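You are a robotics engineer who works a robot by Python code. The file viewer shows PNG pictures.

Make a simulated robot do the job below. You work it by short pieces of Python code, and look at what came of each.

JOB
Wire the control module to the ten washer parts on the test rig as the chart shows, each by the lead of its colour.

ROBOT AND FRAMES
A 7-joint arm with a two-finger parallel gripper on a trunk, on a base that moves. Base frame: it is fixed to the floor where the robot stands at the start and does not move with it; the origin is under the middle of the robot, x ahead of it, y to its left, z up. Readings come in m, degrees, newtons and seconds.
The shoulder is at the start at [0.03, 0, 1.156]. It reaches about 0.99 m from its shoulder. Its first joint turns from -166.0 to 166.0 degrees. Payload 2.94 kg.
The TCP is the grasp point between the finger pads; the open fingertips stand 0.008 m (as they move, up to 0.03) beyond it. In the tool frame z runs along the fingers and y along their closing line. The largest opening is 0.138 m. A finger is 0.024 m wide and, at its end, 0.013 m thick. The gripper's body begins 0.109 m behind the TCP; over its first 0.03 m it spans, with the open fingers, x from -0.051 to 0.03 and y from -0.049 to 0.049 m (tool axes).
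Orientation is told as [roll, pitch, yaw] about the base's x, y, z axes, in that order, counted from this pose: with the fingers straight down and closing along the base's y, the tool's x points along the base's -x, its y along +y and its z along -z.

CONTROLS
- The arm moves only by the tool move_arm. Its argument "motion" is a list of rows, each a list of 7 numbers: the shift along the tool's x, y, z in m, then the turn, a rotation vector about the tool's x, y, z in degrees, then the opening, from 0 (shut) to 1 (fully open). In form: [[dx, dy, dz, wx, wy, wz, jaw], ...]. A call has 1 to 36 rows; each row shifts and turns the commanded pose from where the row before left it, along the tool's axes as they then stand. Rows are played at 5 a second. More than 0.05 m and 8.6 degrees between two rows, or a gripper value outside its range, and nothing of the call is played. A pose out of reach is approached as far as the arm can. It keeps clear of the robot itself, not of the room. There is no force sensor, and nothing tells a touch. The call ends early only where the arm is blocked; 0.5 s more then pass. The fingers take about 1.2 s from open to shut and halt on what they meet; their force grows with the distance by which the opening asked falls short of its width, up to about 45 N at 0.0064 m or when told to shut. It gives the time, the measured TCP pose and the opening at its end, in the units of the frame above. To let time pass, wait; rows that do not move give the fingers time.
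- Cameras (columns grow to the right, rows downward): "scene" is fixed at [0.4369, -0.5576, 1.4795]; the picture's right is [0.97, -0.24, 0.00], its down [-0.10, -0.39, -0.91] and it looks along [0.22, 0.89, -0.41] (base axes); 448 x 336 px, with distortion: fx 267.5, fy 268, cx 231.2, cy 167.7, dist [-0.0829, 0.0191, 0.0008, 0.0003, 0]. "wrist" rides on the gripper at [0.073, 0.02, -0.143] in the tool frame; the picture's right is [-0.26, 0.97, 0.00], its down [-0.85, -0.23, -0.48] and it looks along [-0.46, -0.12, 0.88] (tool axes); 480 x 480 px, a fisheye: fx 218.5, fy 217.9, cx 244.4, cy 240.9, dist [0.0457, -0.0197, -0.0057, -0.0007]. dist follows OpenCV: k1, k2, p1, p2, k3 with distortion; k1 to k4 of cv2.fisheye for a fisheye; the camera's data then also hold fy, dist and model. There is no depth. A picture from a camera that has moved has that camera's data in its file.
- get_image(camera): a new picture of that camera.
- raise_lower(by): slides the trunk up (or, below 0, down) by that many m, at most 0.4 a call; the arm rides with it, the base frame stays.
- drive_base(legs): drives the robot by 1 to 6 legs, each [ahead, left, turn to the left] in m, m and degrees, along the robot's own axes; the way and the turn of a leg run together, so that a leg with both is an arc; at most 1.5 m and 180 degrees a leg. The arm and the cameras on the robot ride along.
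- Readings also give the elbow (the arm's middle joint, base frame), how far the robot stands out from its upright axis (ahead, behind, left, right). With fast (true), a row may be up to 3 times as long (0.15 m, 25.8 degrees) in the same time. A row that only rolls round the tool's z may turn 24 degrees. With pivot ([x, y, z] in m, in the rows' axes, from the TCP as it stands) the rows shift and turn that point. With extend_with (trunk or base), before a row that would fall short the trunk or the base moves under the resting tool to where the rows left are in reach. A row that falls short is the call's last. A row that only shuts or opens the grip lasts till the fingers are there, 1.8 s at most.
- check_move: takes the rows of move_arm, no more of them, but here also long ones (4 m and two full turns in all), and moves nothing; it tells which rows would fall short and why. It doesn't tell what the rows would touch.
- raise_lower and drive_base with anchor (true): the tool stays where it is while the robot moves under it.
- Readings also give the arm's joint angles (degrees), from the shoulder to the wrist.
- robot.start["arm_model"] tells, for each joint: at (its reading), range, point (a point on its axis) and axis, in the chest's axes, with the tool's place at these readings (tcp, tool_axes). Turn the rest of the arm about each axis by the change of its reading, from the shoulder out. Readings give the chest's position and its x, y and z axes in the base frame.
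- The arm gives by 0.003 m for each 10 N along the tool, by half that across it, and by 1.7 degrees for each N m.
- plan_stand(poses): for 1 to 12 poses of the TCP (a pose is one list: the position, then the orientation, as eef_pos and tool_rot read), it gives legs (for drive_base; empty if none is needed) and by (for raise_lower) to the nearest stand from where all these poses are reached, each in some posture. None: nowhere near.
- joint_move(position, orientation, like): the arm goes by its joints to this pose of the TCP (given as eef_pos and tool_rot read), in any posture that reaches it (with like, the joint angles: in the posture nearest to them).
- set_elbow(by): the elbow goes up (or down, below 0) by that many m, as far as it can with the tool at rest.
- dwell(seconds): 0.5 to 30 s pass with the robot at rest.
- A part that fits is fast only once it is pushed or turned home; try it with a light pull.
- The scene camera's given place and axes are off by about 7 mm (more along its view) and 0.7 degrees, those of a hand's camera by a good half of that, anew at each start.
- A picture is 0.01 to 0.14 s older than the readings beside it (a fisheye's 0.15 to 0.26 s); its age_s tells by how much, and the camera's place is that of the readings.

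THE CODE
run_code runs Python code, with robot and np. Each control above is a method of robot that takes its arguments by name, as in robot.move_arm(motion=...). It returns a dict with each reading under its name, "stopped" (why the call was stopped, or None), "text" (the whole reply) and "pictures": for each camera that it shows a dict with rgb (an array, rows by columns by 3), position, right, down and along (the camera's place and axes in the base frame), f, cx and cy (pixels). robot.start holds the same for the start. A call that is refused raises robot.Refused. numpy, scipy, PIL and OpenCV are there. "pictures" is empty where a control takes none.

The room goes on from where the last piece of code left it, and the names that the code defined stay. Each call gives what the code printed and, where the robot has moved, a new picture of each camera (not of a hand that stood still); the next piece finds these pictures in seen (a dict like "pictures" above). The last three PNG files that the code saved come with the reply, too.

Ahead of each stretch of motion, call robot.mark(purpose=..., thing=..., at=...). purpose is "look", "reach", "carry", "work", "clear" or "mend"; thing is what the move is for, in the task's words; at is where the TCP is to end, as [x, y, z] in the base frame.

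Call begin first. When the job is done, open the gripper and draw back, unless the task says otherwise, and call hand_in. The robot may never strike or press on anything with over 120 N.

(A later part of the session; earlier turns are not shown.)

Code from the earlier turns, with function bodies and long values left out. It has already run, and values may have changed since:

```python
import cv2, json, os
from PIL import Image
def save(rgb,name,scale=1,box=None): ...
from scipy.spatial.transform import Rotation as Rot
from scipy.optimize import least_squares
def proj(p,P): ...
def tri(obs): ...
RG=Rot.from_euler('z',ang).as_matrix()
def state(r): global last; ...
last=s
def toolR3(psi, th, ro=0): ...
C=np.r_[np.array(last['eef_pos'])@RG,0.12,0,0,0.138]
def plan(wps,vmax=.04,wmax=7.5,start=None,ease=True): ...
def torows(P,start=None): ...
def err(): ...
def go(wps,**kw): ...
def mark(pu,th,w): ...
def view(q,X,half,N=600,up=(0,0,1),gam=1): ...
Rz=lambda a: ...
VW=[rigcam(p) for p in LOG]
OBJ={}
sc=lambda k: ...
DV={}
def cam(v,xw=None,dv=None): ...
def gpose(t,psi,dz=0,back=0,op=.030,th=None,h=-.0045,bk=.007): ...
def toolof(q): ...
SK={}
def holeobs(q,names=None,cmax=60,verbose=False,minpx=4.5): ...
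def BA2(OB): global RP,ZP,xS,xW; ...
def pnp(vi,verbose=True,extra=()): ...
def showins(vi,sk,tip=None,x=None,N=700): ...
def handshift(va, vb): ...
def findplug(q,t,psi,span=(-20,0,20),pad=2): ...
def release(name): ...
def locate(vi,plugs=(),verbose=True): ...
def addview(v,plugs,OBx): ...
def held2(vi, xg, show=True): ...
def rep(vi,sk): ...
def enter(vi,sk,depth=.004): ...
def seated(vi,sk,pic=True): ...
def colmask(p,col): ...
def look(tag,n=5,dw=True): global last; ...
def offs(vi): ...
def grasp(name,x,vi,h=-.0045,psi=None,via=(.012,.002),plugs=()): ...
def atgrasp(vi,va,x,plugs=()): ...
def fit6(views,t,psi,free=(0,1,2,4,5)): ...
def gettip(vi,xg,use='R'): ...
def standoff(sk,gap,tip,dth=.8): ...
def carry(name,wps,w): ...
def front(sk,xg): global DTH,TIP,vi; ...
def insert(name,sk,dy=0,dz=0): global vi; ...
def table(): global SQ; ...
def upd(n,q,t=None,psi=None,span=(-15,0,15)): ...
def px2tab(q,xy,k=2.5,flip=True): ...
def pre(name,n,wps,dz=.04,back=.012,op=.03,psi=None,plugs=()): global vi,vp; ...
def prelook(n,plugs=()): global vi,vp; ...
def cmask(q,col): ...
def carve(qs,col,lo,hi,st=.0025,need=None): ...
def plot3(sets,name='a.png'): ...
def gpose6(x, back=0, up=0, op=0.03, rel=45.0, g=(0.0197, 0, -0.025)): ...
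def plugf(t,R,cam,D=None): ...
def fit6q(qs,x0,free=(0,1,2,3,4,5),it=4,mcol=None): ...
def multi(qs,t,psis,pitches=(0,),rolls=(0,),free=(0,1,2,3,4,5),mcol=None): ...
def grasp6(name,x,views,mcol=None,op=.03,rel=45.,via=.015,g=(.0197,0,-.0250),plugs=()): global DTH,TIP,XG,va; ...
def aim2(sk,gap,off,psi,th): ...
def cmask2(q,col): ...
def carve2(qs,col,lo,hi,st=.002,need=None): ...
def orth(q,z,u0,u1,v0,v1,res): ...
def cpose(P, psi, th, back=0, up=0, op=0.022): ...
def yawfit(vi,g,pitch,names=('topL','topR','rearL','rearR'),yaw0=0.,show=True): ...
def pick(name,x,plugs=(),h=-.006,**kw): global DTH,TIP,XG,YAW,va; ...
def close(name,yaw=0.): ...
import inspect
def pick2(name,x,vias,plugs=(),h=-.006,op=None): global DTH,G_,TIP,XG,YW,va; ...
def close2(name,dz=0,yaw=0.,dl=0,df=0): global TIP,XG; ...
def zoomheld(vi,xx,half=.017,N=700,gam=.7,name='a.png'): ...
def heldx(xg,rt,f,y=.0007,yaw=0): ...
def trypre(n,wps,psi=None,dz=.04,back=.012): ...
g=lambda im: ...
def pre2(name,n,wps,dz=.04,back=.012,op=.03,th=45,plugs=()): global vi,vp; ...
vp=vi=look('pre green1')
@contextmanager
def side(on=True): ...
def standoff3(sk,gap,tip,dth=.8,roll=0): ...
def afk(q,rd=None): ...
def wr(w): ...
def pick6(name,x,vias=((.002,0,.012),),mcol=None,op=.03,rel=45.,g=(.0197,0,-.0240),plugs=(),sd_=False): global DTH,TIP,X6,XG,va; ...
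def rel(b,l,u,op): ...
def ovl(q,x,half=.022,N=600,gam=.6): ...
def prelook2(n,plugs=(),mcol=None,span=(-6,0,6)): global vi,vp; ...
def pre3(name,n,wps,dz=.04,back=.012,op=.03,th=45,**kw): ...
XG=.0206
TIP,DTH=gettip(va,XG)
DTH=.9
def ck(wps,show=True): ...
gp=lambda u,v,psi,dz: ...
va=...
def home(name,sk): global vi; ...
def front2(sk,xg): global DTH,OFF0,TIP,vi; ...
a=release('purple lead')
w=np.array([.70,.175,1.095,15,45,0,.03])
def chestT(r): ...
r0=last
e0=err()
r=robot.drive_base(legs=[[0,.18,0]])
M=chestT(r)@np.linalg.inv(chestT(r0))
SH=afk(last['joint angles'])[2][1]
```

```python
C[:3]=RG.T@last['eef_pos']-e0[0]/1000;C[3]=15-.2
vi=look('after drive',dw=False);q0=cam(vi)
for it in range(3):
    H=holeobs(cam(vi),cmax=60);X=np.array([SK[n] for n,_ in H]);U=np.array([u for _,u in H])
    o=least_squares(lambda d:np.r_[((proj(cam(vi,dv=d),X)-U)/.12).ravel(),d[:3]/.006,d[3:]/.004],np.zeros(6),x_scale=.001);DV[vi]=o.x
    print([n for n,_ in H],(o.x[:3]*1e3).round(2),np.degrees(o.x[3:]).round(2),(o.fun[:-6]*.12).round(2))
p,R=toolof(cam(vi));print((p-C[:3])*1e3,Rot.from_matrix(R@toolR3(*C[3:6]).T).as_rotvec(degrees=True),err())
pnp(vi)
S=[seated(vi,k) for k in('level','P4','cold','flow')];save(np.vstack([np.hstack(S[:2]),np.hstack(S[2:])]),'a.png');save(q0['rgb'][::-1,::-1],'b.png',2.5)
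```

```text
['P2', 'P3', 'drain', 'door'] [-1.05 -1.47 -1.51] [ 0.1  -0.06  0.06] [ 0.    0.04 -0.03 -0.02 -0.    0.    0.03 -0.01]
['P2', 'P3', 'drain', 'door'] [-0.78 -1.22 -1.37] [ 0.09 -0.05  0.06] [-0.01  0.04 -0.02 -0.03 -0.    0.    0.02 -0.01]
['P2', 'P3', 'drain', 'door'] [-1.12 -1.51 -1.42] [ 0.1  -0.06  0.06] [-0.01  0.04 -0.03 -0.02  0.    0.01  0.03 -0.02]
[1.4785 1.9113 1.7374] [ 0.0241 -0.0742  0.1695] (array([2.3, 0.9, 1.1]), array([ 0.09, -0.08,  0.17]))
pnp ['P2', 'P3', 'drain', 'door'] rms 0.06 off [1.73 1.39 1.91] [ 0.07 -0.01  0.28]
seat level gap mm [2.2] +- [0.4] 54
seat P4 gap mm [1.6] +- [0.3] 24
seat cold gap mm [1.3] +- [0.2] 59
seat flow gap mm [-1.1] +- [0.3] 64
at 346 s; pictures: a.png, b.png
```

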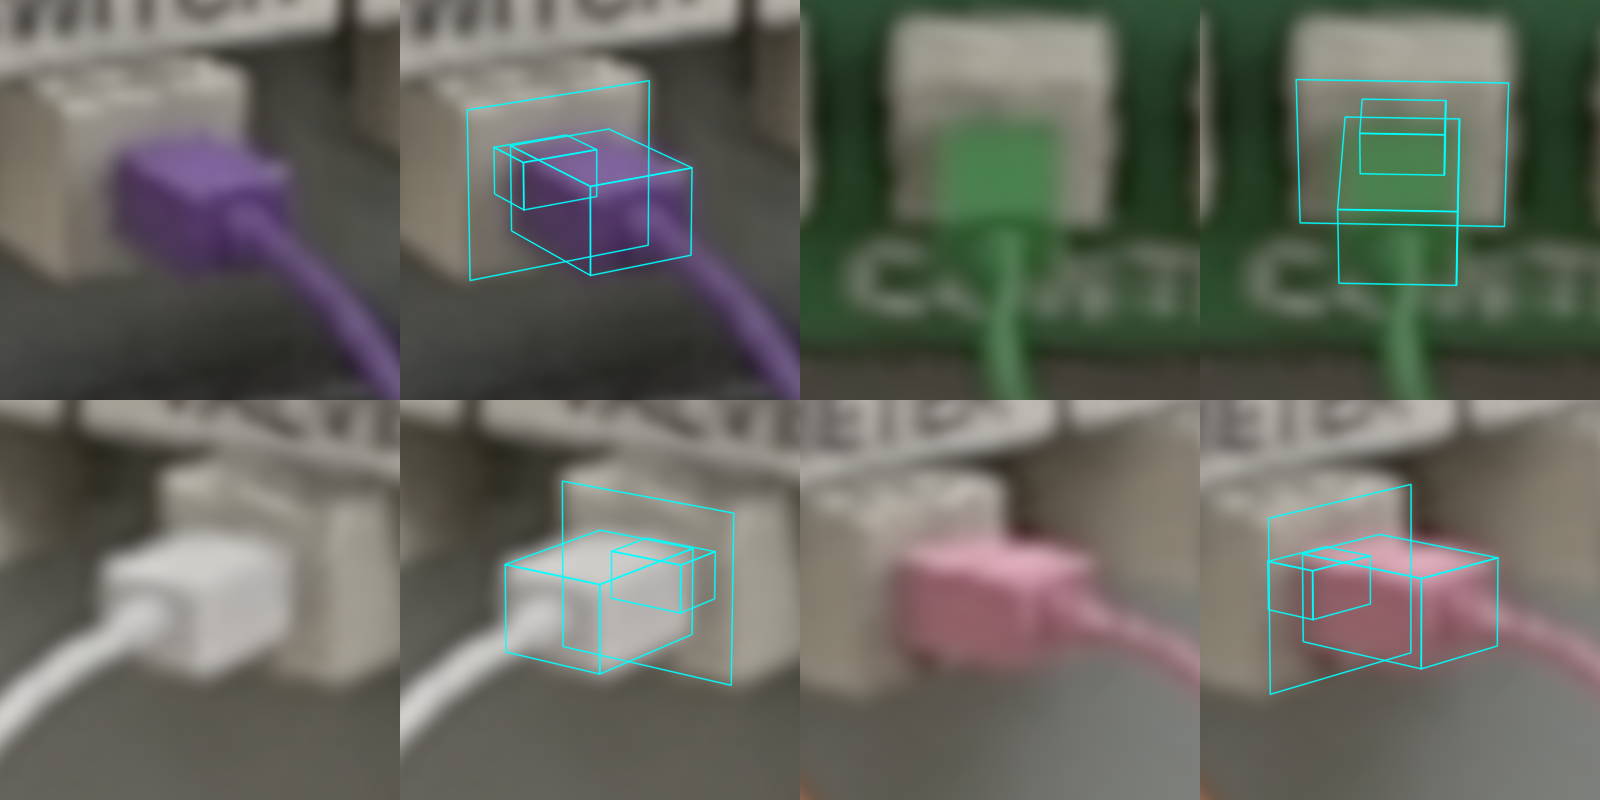

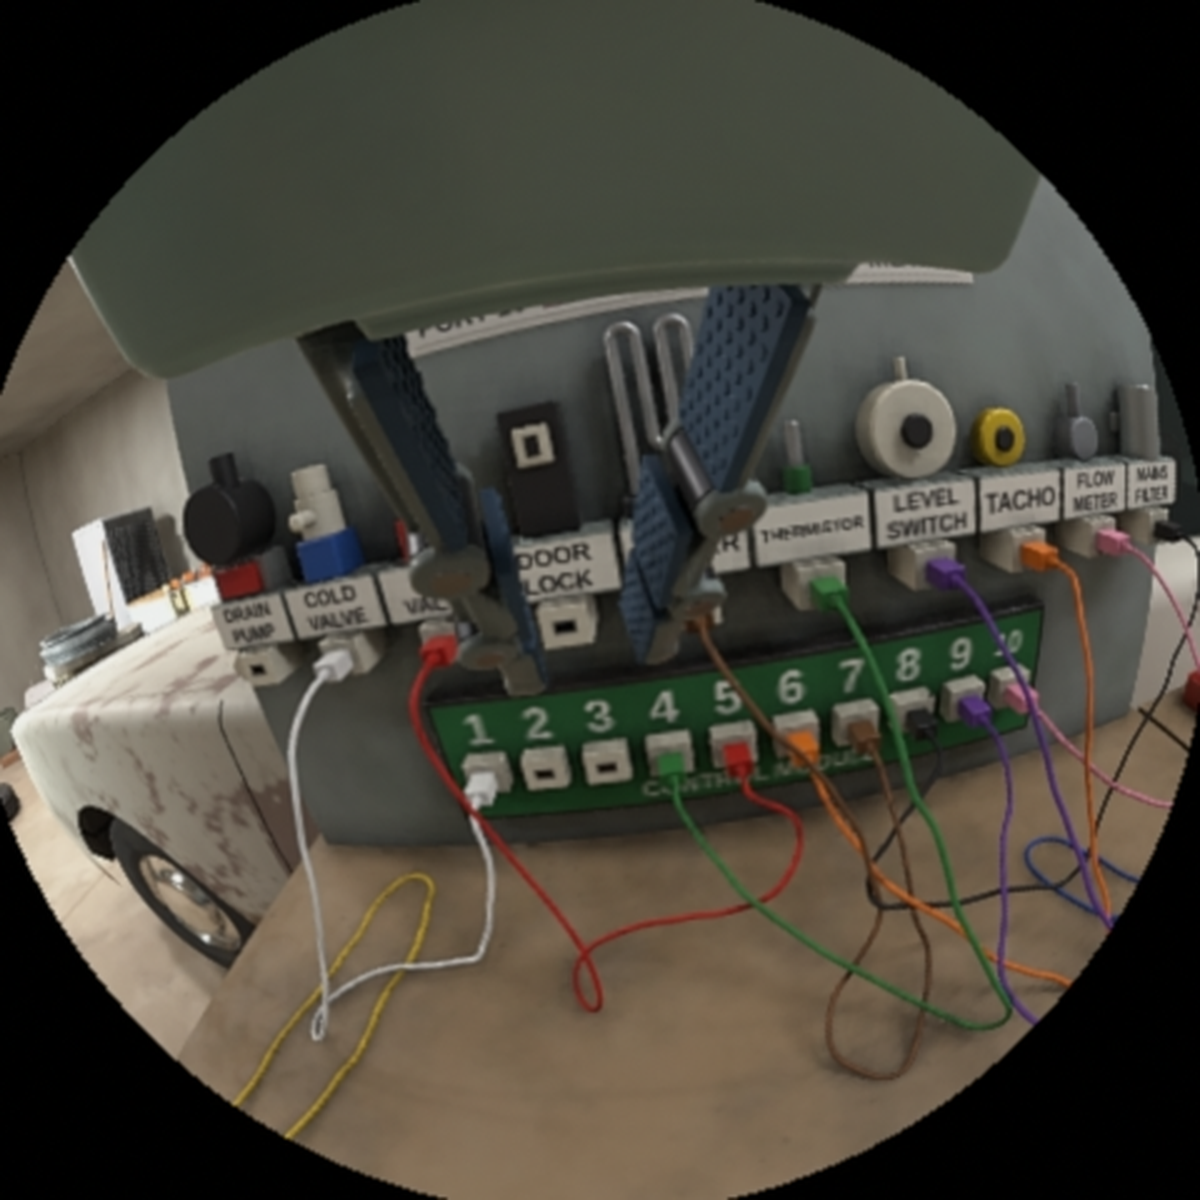

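```python
im=table();save(im,'c.png');q=cam(vi)
for n in('yellow0','yellow1'): upd(n,SQ)
V2=[i for i in range(len(VW)) if 'C' in VW[i] and abs(VW[i]['C'][3]-62.2)<2];print(V2)
uv=479-np.array(sc(2.5)(318,1035));print(tri([(q,uv),(SQ,proj(SQ,np.array([.707,.603,ZP])))]))
save(np.hstack([view(q,[.74,.59,.87],.13,650,gam=.7)['rgb'],view(SQ,[.74,.59,.87],.13,650,gam=.7)['rgb'],view(cam(V2[0]),[.74,.59,.87],.13,650,gam=.7)['rgb']]),'a.png')
o=OBJ['yellow0'];o['psi']%=360;OBJ['yellow1']['psi']%=360
wp=gpose(o['t'],o['psi'],.035,0,th=43)+[0,.03,0,0,0,0,0];wg=gpose(o['t'],o['psi'],th=43)
WY=[[.64,.52,1.07,80,45,0,.03],[.605,.665,.99,148,44,0,.03],wp];ck(WY+[wg]);print(np.array([wr(w) for w in plan(WY+[wg])]).round(3)[8:])
```

```text
yellow0 [  0.5878   0.6471 173.9125] 57 [0.001  0.0009 3.6092]
yellow1 [  0.5871   0.5966 165.5085] 49 [0.0008 0.0009 3.5766]
[118, 119]
(array([0.707 , 0.6075, 0.8057]), [array([-0.2,  0.8]), array([-0.2,  0.2])])
21 every row is in reach
[[0.602 0.327 1.263]
 [0.621 0.342 1.259]
 [0.641 0.361 1.254]
 [0.661 0.384 1.248]
 [0.68  0.41  1.242]
 [0.698 0.438 1.235]
 [0.715 0.468 1.226]
 [0.732 0.498 1.216]
 [0.747 0.527 1.204]
 [0.76  0.555 1.191]
 [0.773 0.581 1.174]
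 [0.782 0.607 1.15 ]
 [0.788 0.633 1.119]
 [0.791 0.654 1.081]
 [0.791 0.641 1.046]
 [0.791 0.625 1.033]]
at 346 s; pictures: scene, wrist, c.png, a.png
```

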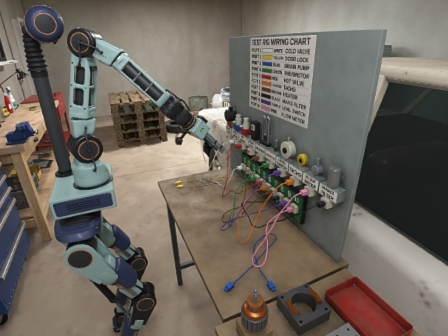

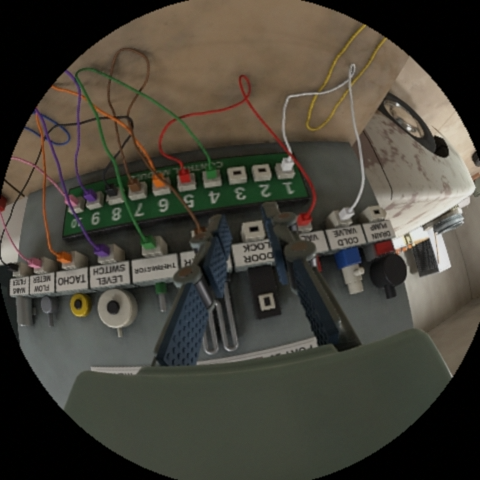

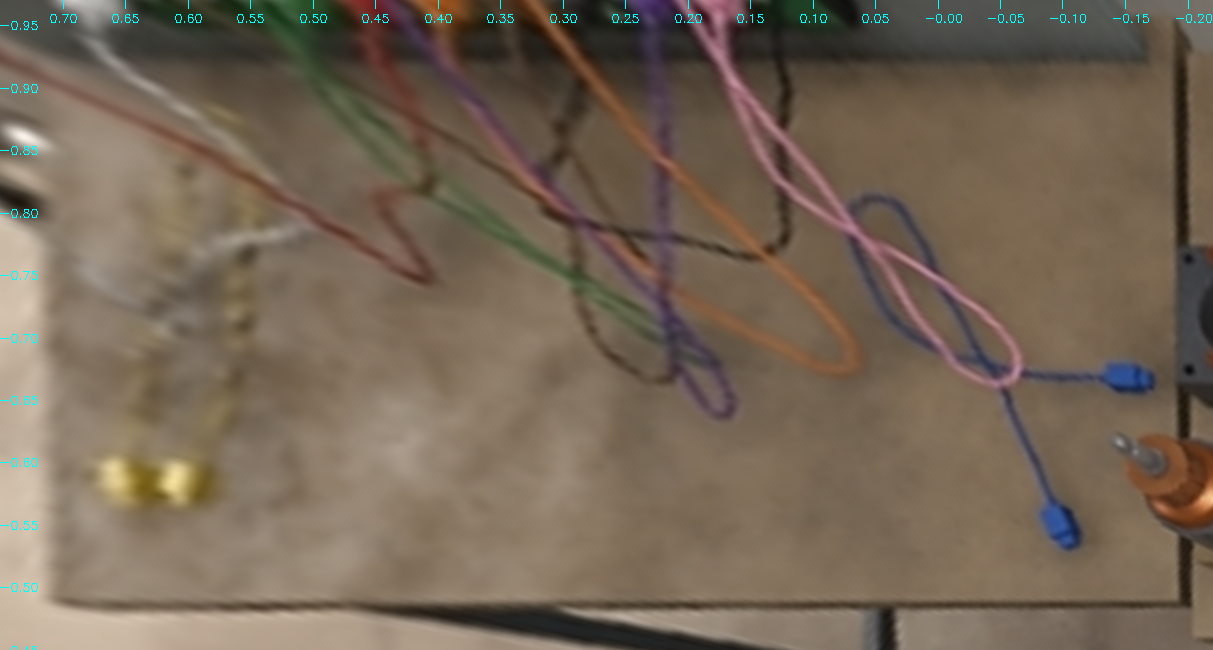

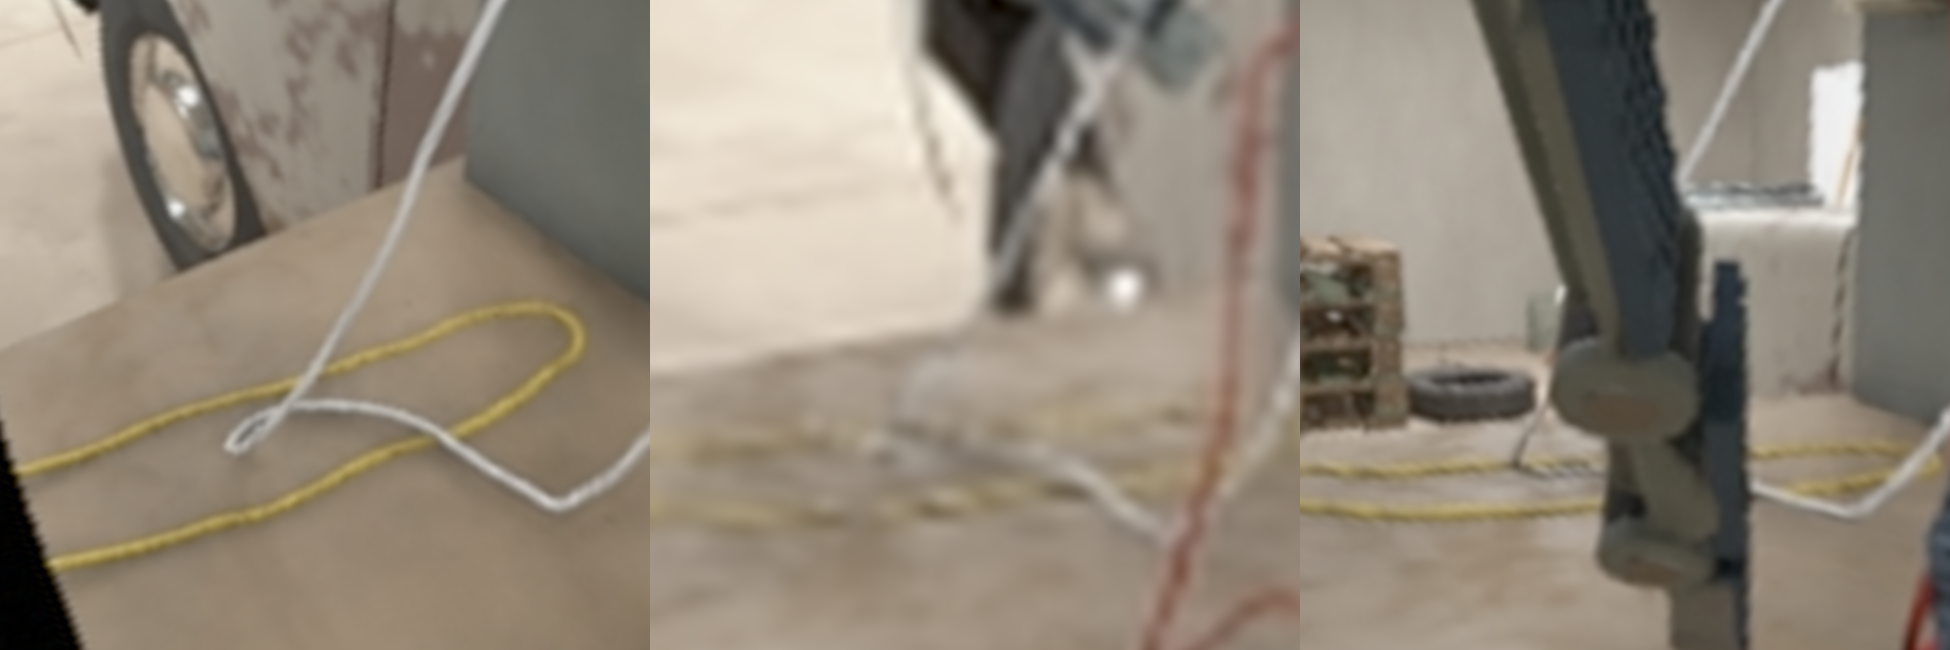

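```python
OBJ['yellow0'].update(t=np.array([.5857,.6485,ZP]),psi=175.);OBJ['yellow1'].update(t=np.array([.5858,.603,ZP]),psi=168.)
o=OBJ['yellow0'];wp=gpose(o['t'],o['psi'],.035,0,th=43)+[-.002,.022,0,0,0,0,0]
mark('reach','yellow lead',wp);go(WY[:2]+[wp]);print(last['stands out'],afk(last['joint angles'])[2][5])
xa,xb=prelook2('yellow0',[],span=(0,5));save(table(),'c.png')
```

```text
t 350.6 stop None rig [0.6026 0.6695 0.8711] rot [0.0, -43.0, -173.2] op 0.0296 q [-29.8, 67.3, -17.1, 64.3, -149.7, -93.3, 11.3]
   err mm,deg [0.3 0.6 1.7] [0.  0.  0.4]
[0.672, 0.283, 0.283, 0.283] [0.7887 0.654  1.0711]
no loc
 flat
    [  0.5866   0.6472   0.8088   0.433    1.378  176.0798] 39.8
    [  0.5865   0.6472   0.8088   0.366    1.3254 176.0613] 40.1
 side
    [  0.5927   0.6484   0.8107  -2.874    3.8395 172.4873] 127.8
    [  0.5926   0.647    0.8107   0.3429   3.5989 175.7733] 129.5
at 351 s; pictures: scene, wrist, a.png, b.png, c.png
```

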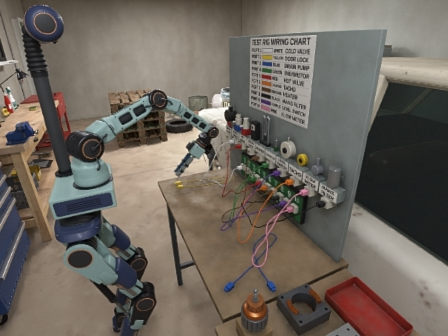

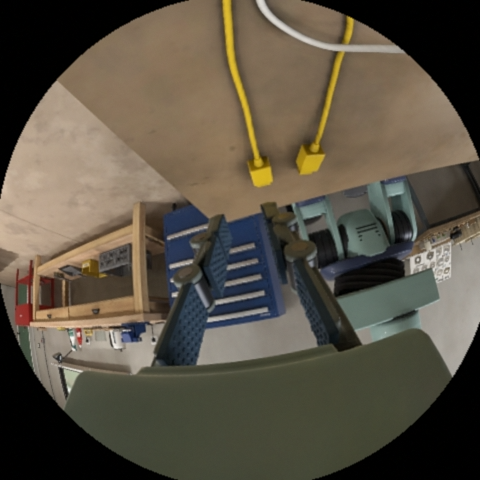

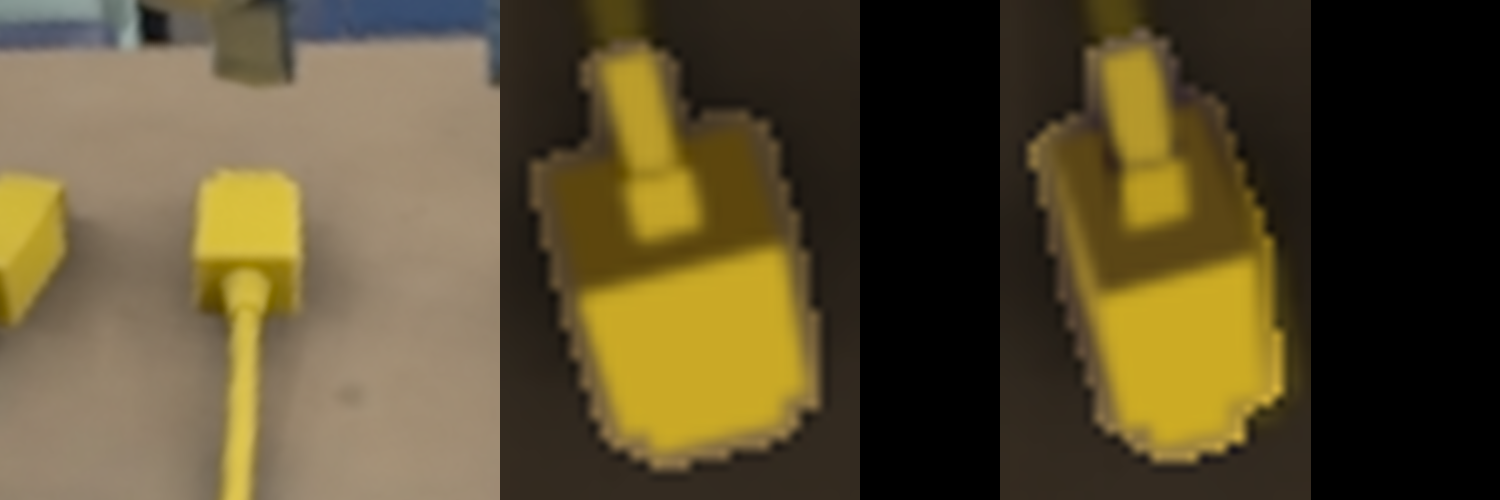

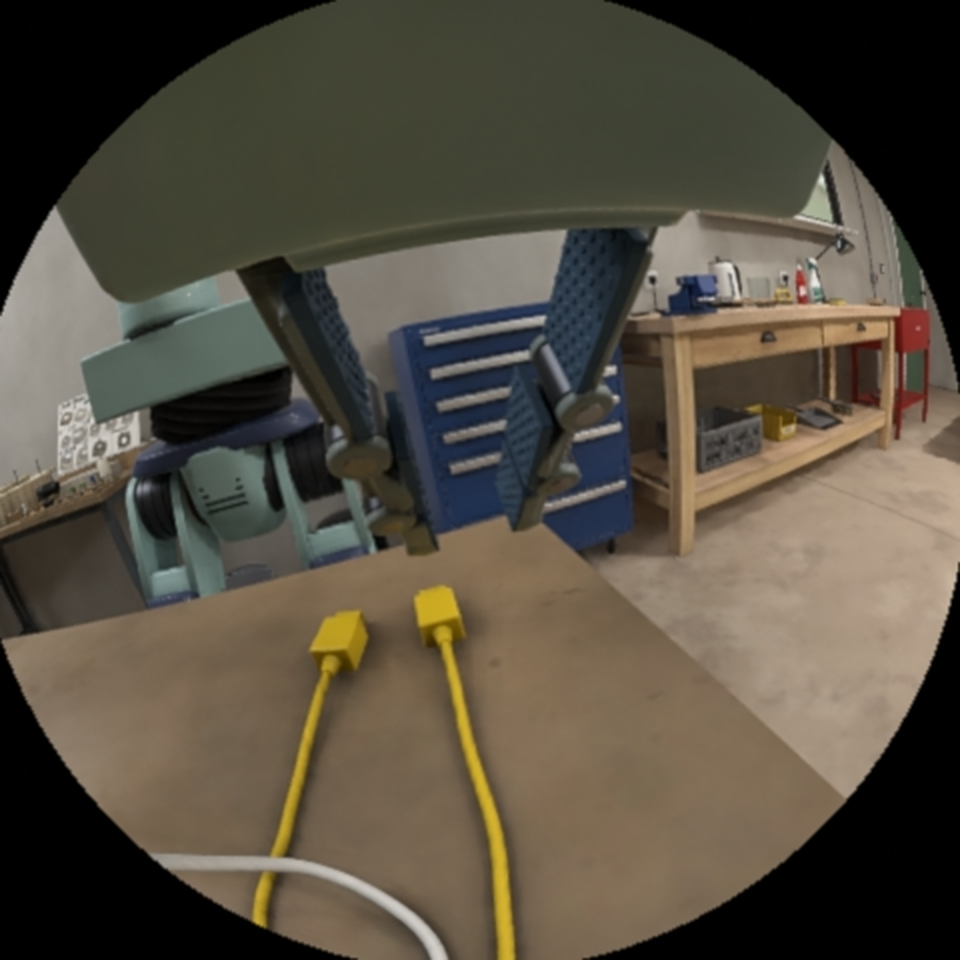

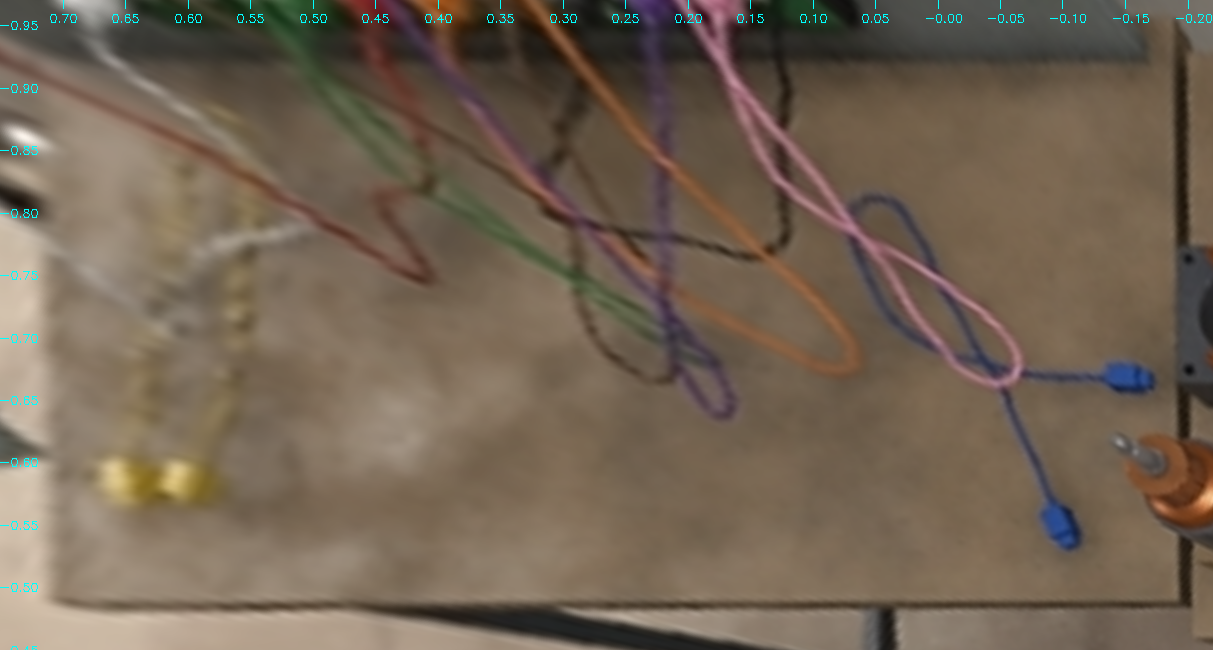

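```python
x1,c,sd,obs=multi([cam(vp)],[.5858,.601,ZP],(162,168),free=(0,1,3,4,5));OBJ['yellow1'].update(t=x1[:3].copy(),psi=x1[5]);print(offs(vp)*1e3)
pick6('yellow lead',[.5866,.6472,.8090,0,1.3,176.0],vias=((0,-.004,.014),),plugs=['yellow1']);print(last['stands out'],afk(last['joint angles'])[2][5])
xx=yawfit(va,np.array([XG,.0005,TIP[2]]),DTH)
```

```text
[  0.5855   0.6008   0.8088   2.1202   1.0819 164.1643] 48.0
    [  0.5855   0.6008   0.8088   2.1451   1.0958 164.1429] 48.2
[1.1603 0.4519 2.6592]
t 352.2 stop None rig [0.6046 0.646  0.8341] rot [-0.3, -43.6, -172.2] op 0.0293 q [-30.2, 71.8, -21.7, 63.7, -146.7, -92.5, 6.1]
   err mm,deg [0.1 0.6 1.5] [ 0.21 -0.11  0.19]
loc ['yellow1'] [[0.1, 0.2]] off [-0.65  1.61  1.19] [ 0.08 -0.08  0.2 ]
plug [  0.5869   0.6477   0.809    1.0092   1.8954 175.0409] 53 in jaws [ 17.6   0.5 -24.4] from pre [ 17.9   1.  -24.4] rpy [ 1.1  0.5 -1.2]
   x by z reading 18.9
   x by size [ 31.3  -1.7 -30.4] 42
rearTop 0.85 (snr 25) bottom 1.35 (4) front/nose 1.15 (11) frontR 1.60 (12); nose-front 0.50
   pitch -1.8 tip [ 39.24   0.7  -23.5 ]
[0.673, 0.283, 0.283, 0.283] [0.791  0.6334 1.0314]
   y 1.41 yaw 1.4 sd 0.8 [('topL', -0.6), ('topL', -0.8), ('topL', -0.2), ('topL', 1.0), ('topR', -0.2), ('topR', 0.0), ('topR', 0.2), ('topR', -0.0), ('rearL', -0.1), ('rearL', 0.7), ('rearL', 0.3), ('rearR', -0.5), ('rearR', -0.0), ('rearR', 0.6)]
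at 353 s; pictures: scene, wrist, a.png, b.png
```

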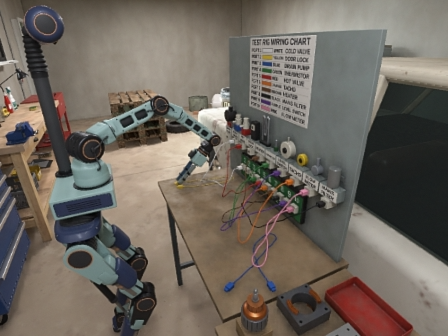

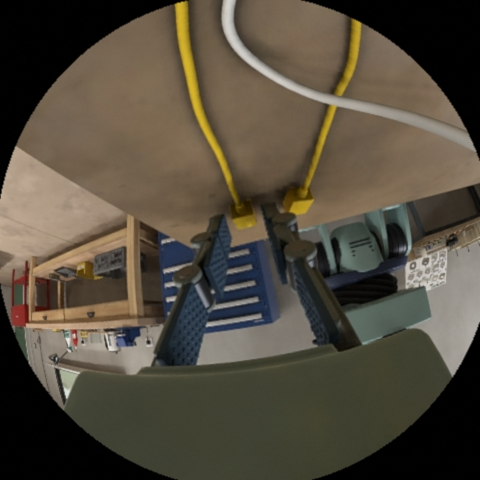

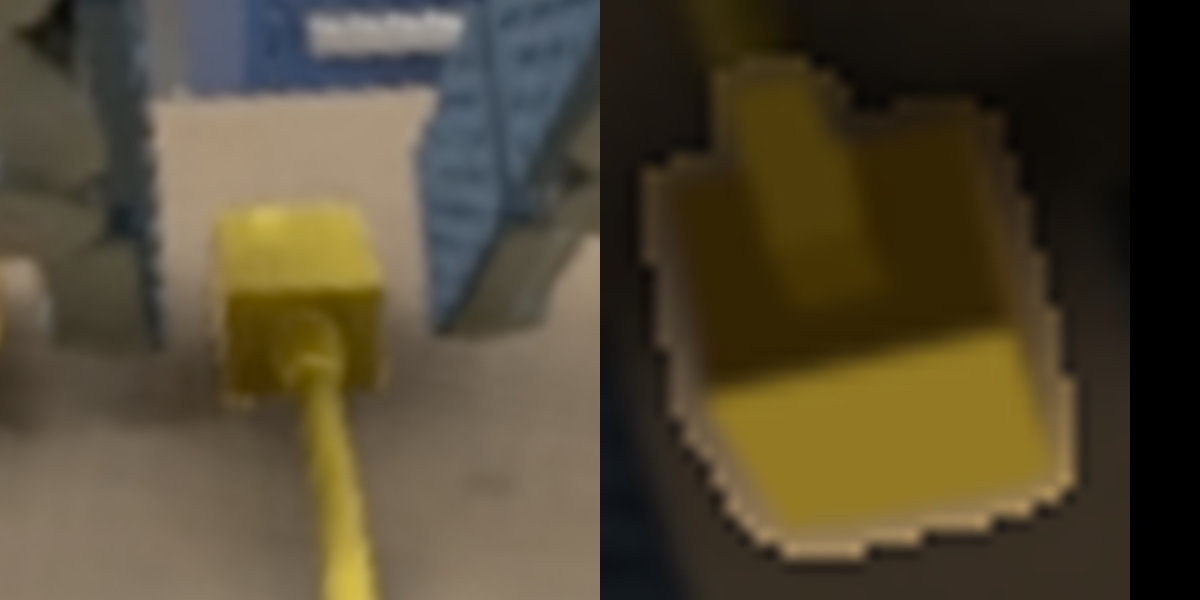

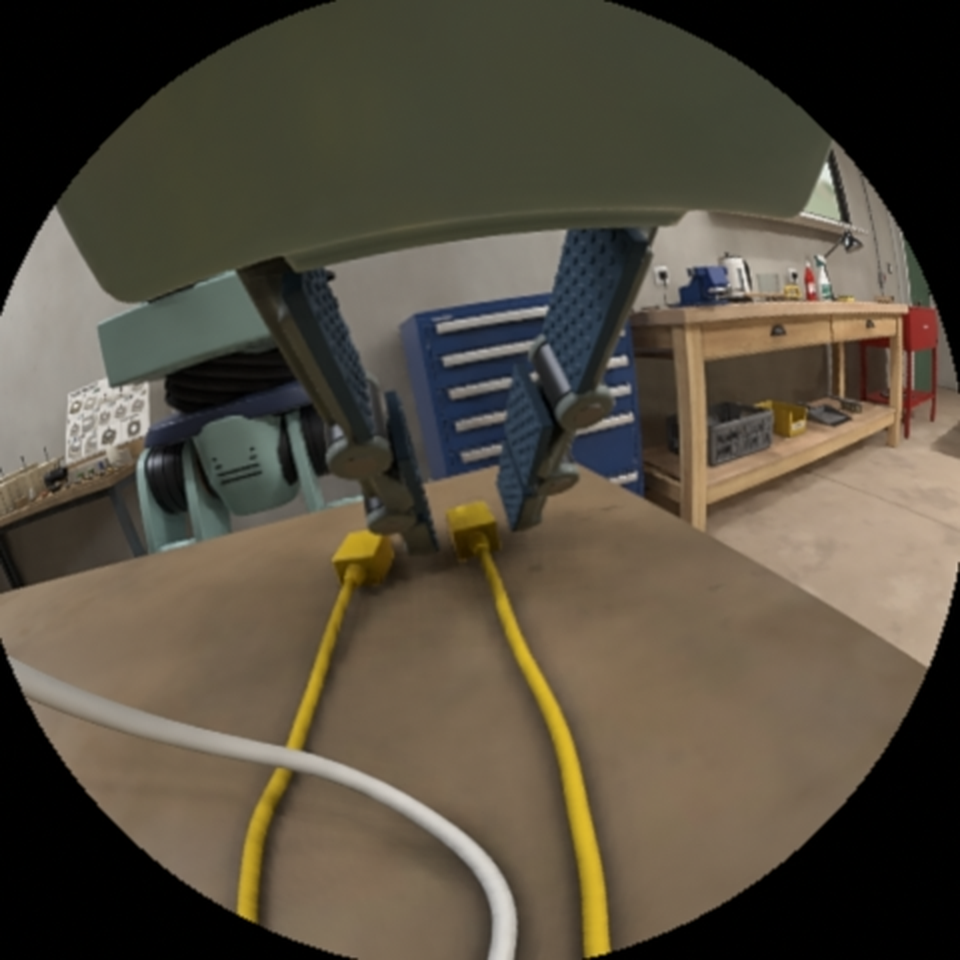

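```python
XG=.0193;TIP,DTH=gettip(va,XG,use='N')
close2('yellow lead',dz=-.0006)
w=standoff3('P2',.0095,TIP,DTH+1.2)+[.001,0,-.001,0,0,0,0]
W=[[.577,.65,.868,174,44,0,0],[.555,.60,.96,140,44,0,0],[.62,.47,1.02,70,45,0,0],[.715,.40,.99,20,45,0,0],[.772,.39,.955,0,45.5,0,0]]
print(min(np.linalg.norm(wr(p)-SH) for p in plan(W)))
r=carry('yellow lead',W,w)
front2('P2',XG)
```

```text
rearTop 0.25 (snr 25) bottom 0.70 (3) front/nose 0.75 (12) frontR 0.80 (13); nose-front 0.48
   pitch -1.2 tip [ 40.4    0.7  -24.45]
t 353.7 stop None rig [0.6053 0.647  0.8337] rot [-0.4, -43.6, -172.1] op 0.018 q [-30.2, 71.9, -21.6, 63.5, -146.6, -92.6, 6.1]
   err mm,deg [0.8 1.6 1.7] [ 0.28 -0.12  0.22]
opening 0.018
0.34847072091179254
t 360.4 stop None rig [0.8419 0.4397 0.9298] rot [0.2, -45.2, 11.6] op 0.018 q [-29.8, 45.4, -35.6, 112.4, -39.5, -24.2, 56.8]
   err mm,deg [1.2 1.5 0.2] [ 0.14 -0.21  0.34]
no holes
rearTop 1.00 (snr 7) bottom 0.65 (6) front/nose 0.90 (26) frontR 0.75 (23); nose-front 0.48
   pitch 0.6 tip [ 40.4    0.7  -24.75]
   TIP [-10.04   0.18  -1.76]
   before [ 40.4    0.7  -23.85] -1.2 OFF0 0.5
at 361 s; pictures: scene, wrist, a.png, b.png, c.png
```

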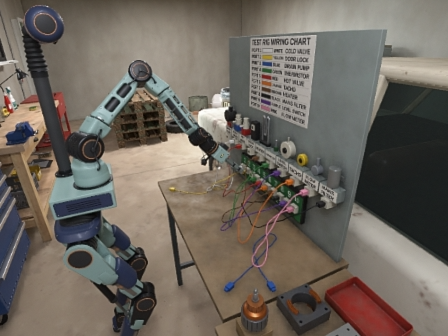

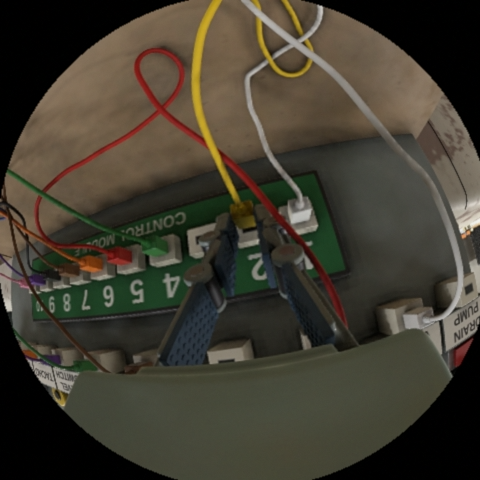

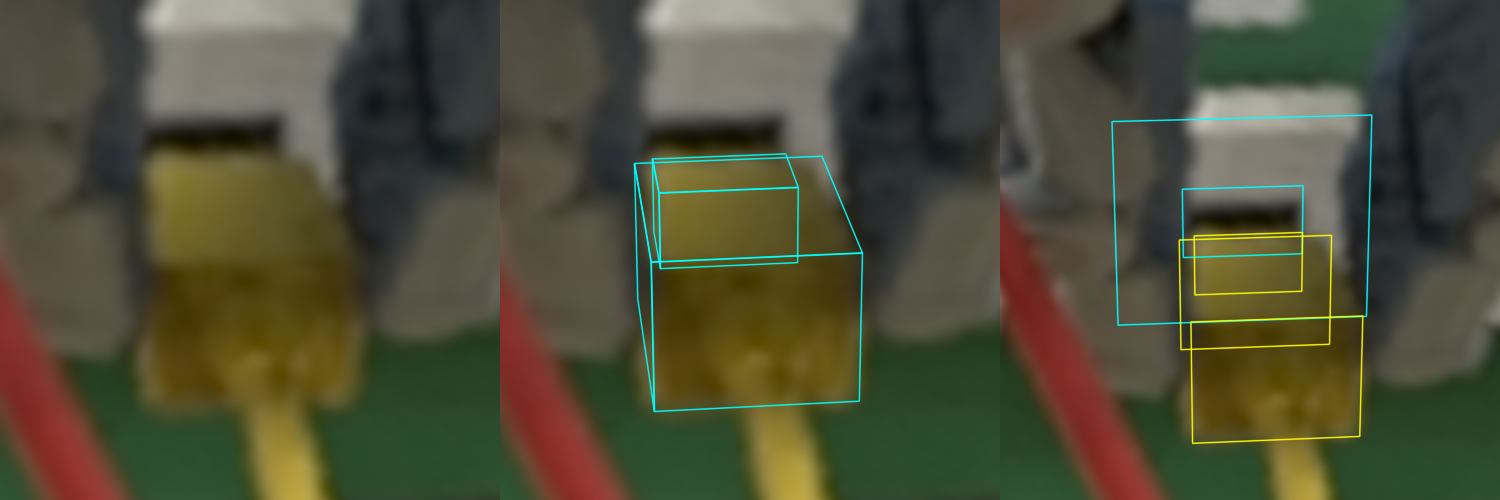

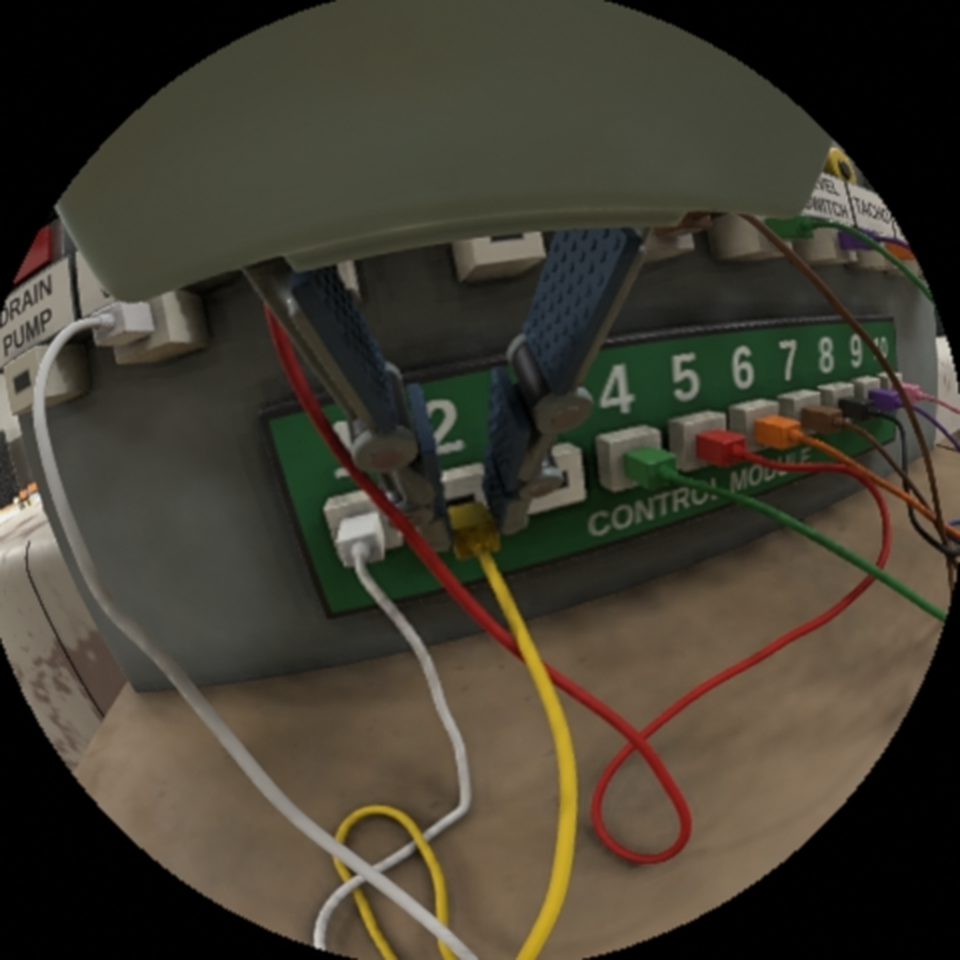

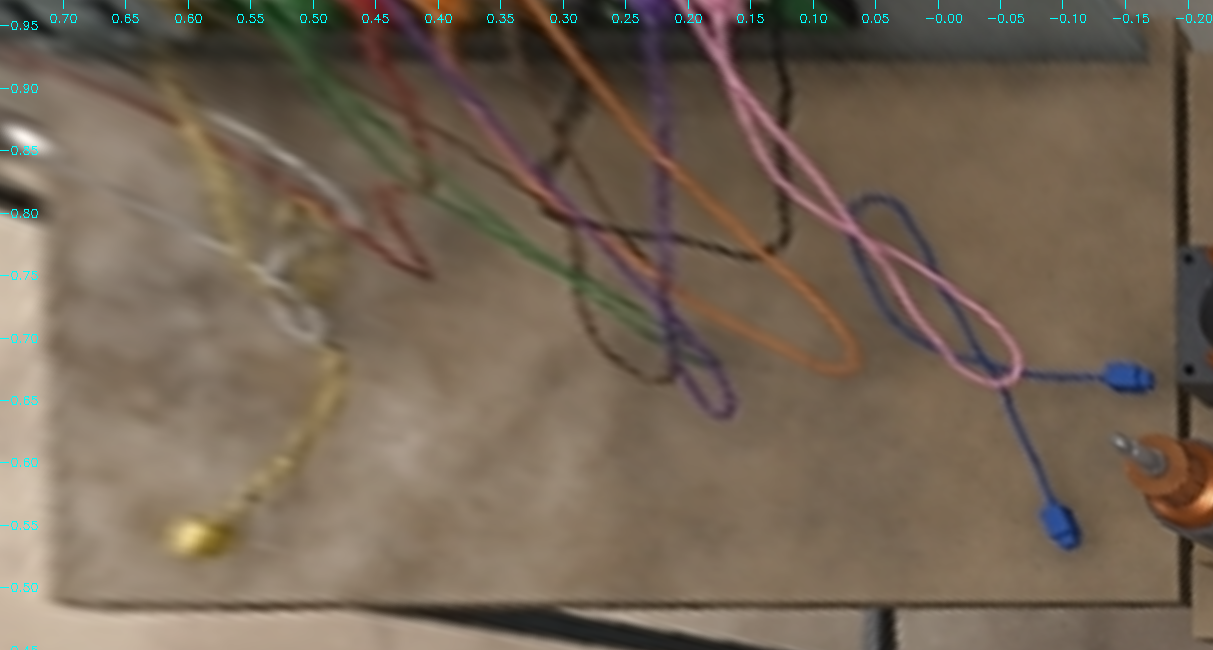

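View /tmp/a.png

```text
The path /tmp/a.png does not exist. Please provide a valid path.
```

```python
import inspect
print(os.getcwd())
for n_ in 'abc': Image.open(n_+'.png').copy().save(n_+'.png')
```

```text
/workdir/runs/start0
at 361 s; pictures: a.png, b.png, c.png
```

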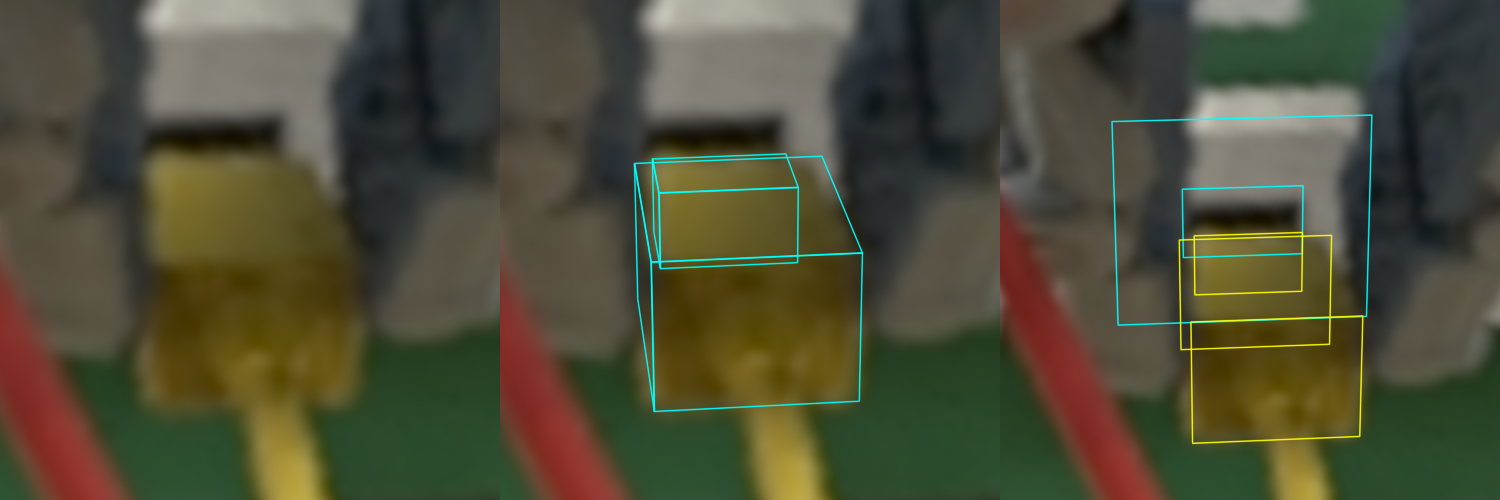

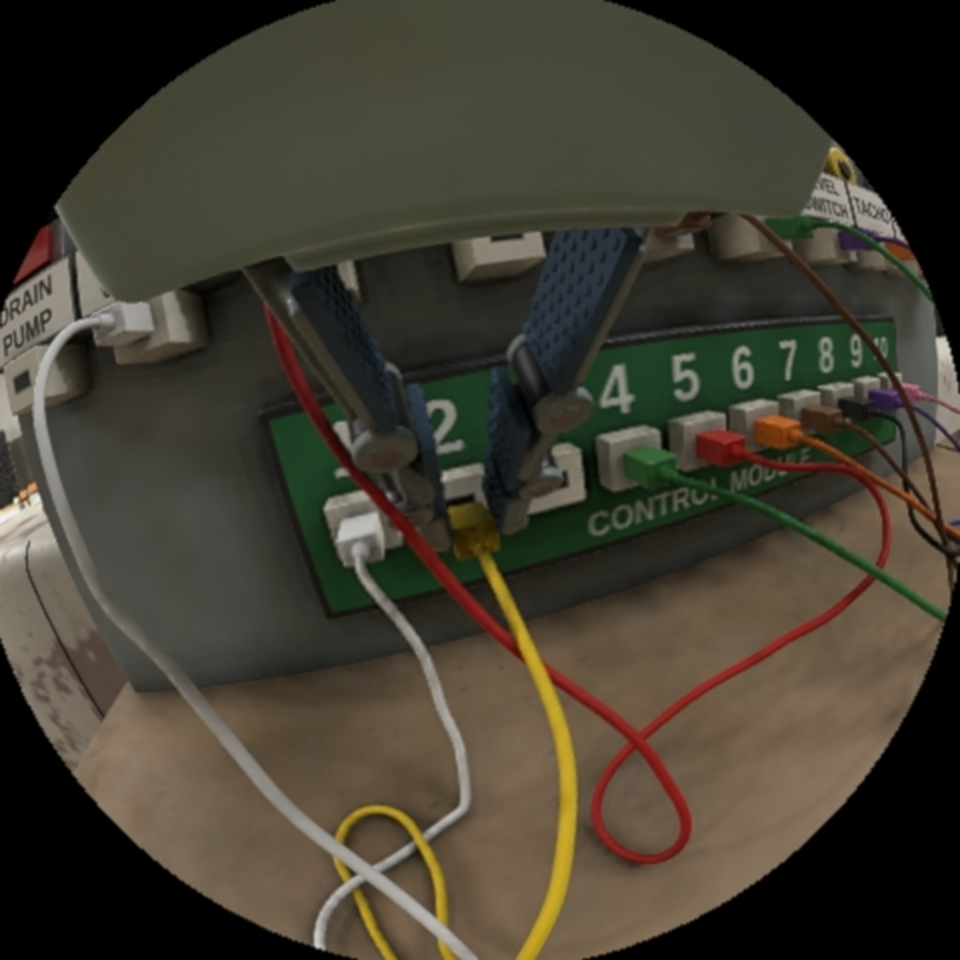

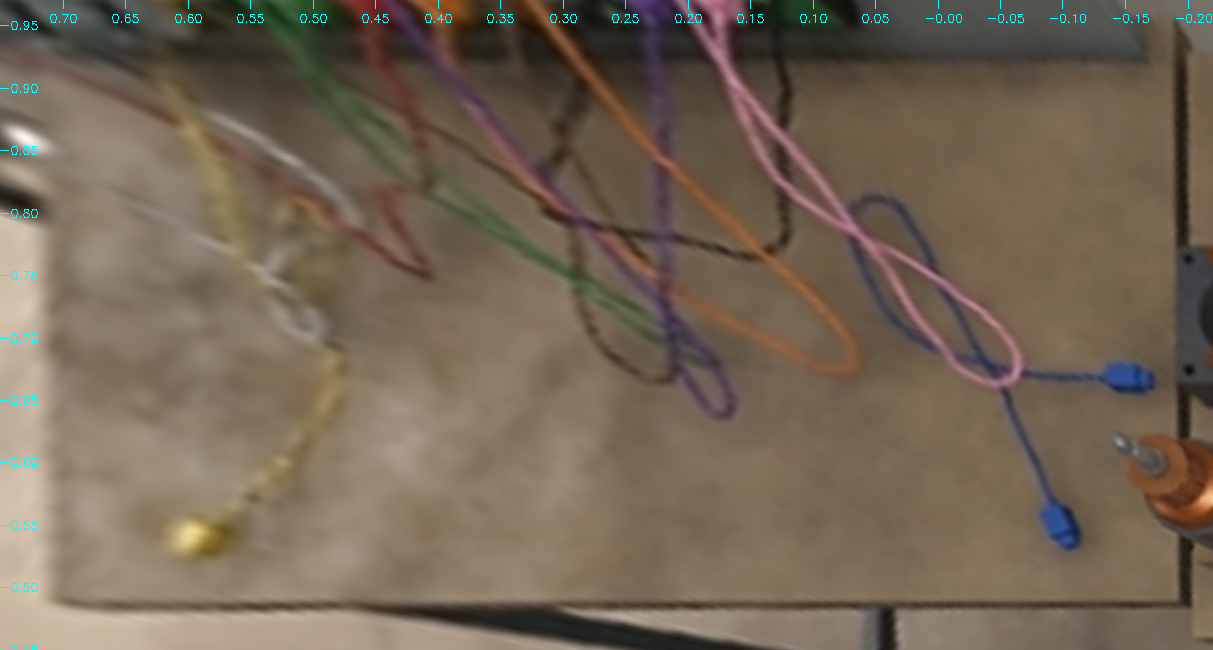

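```python
ok=insert('yellow lead','P2',dz=-0.001)
print(ok,(RG.T@last['eef_pos']).round(4),C.round(4))
save(VW[vi]['rgb'][::-1,::-1],'b.png',2)
```

```text
t 362.2 stop None rig [0.8549 0.4394 0.9318] rot [-0.2, -44.9, 11.8] op 0.018 q [-27.8, 45.8, -33.6, 109.5, -41.6, -21.9, 58.1]
   err mm,deg [-3.1  1.4  1.9] [-0.14  0.71  0.26]
no holes
   TIP [ 2.59 -0.85 -0.05]
t 363.5 stop None rig [0.8579 0.4401 0.9316] rot [-0.4, -44.3, 11.7] op 0.018 q [-26.5, 46.0, -32.4, 107.7, -44.5, -20.4, 60.5]
   err mm,deg [-12.1   2.1   1.7] [-0.29  1.31  0.02]
no holes
   TIP [ 6.76 -0.39 -0.54]
t 365.2 stop None rig [0.8575 0.439  0.9308] rot [0.0, -45.7, 11.5] op 0.018 q [-28.7, 46.6, -34.8, 109.4, -40.4, -23.1, 58.1]
   err mm,deg [2.1 0.9 0.9] [ 0.   -0.09  0.1 ]
no holes
   TIP [ 6.97 -0.8  -0.6 ]
rearTop 1.00 (snr 12) bottom 0.65 (7) front/nose 0.60 (12) frontR 0.75 (13); nose-front 0.48
HOLDS pull mm 1.6
True [0.8575 0.439  0.9308] [ 0.8554  0.438   0.9299  0.     45.6069  0.      0.    ]
at 366 s; pictures: scene, wrist, a.png, b.png
```

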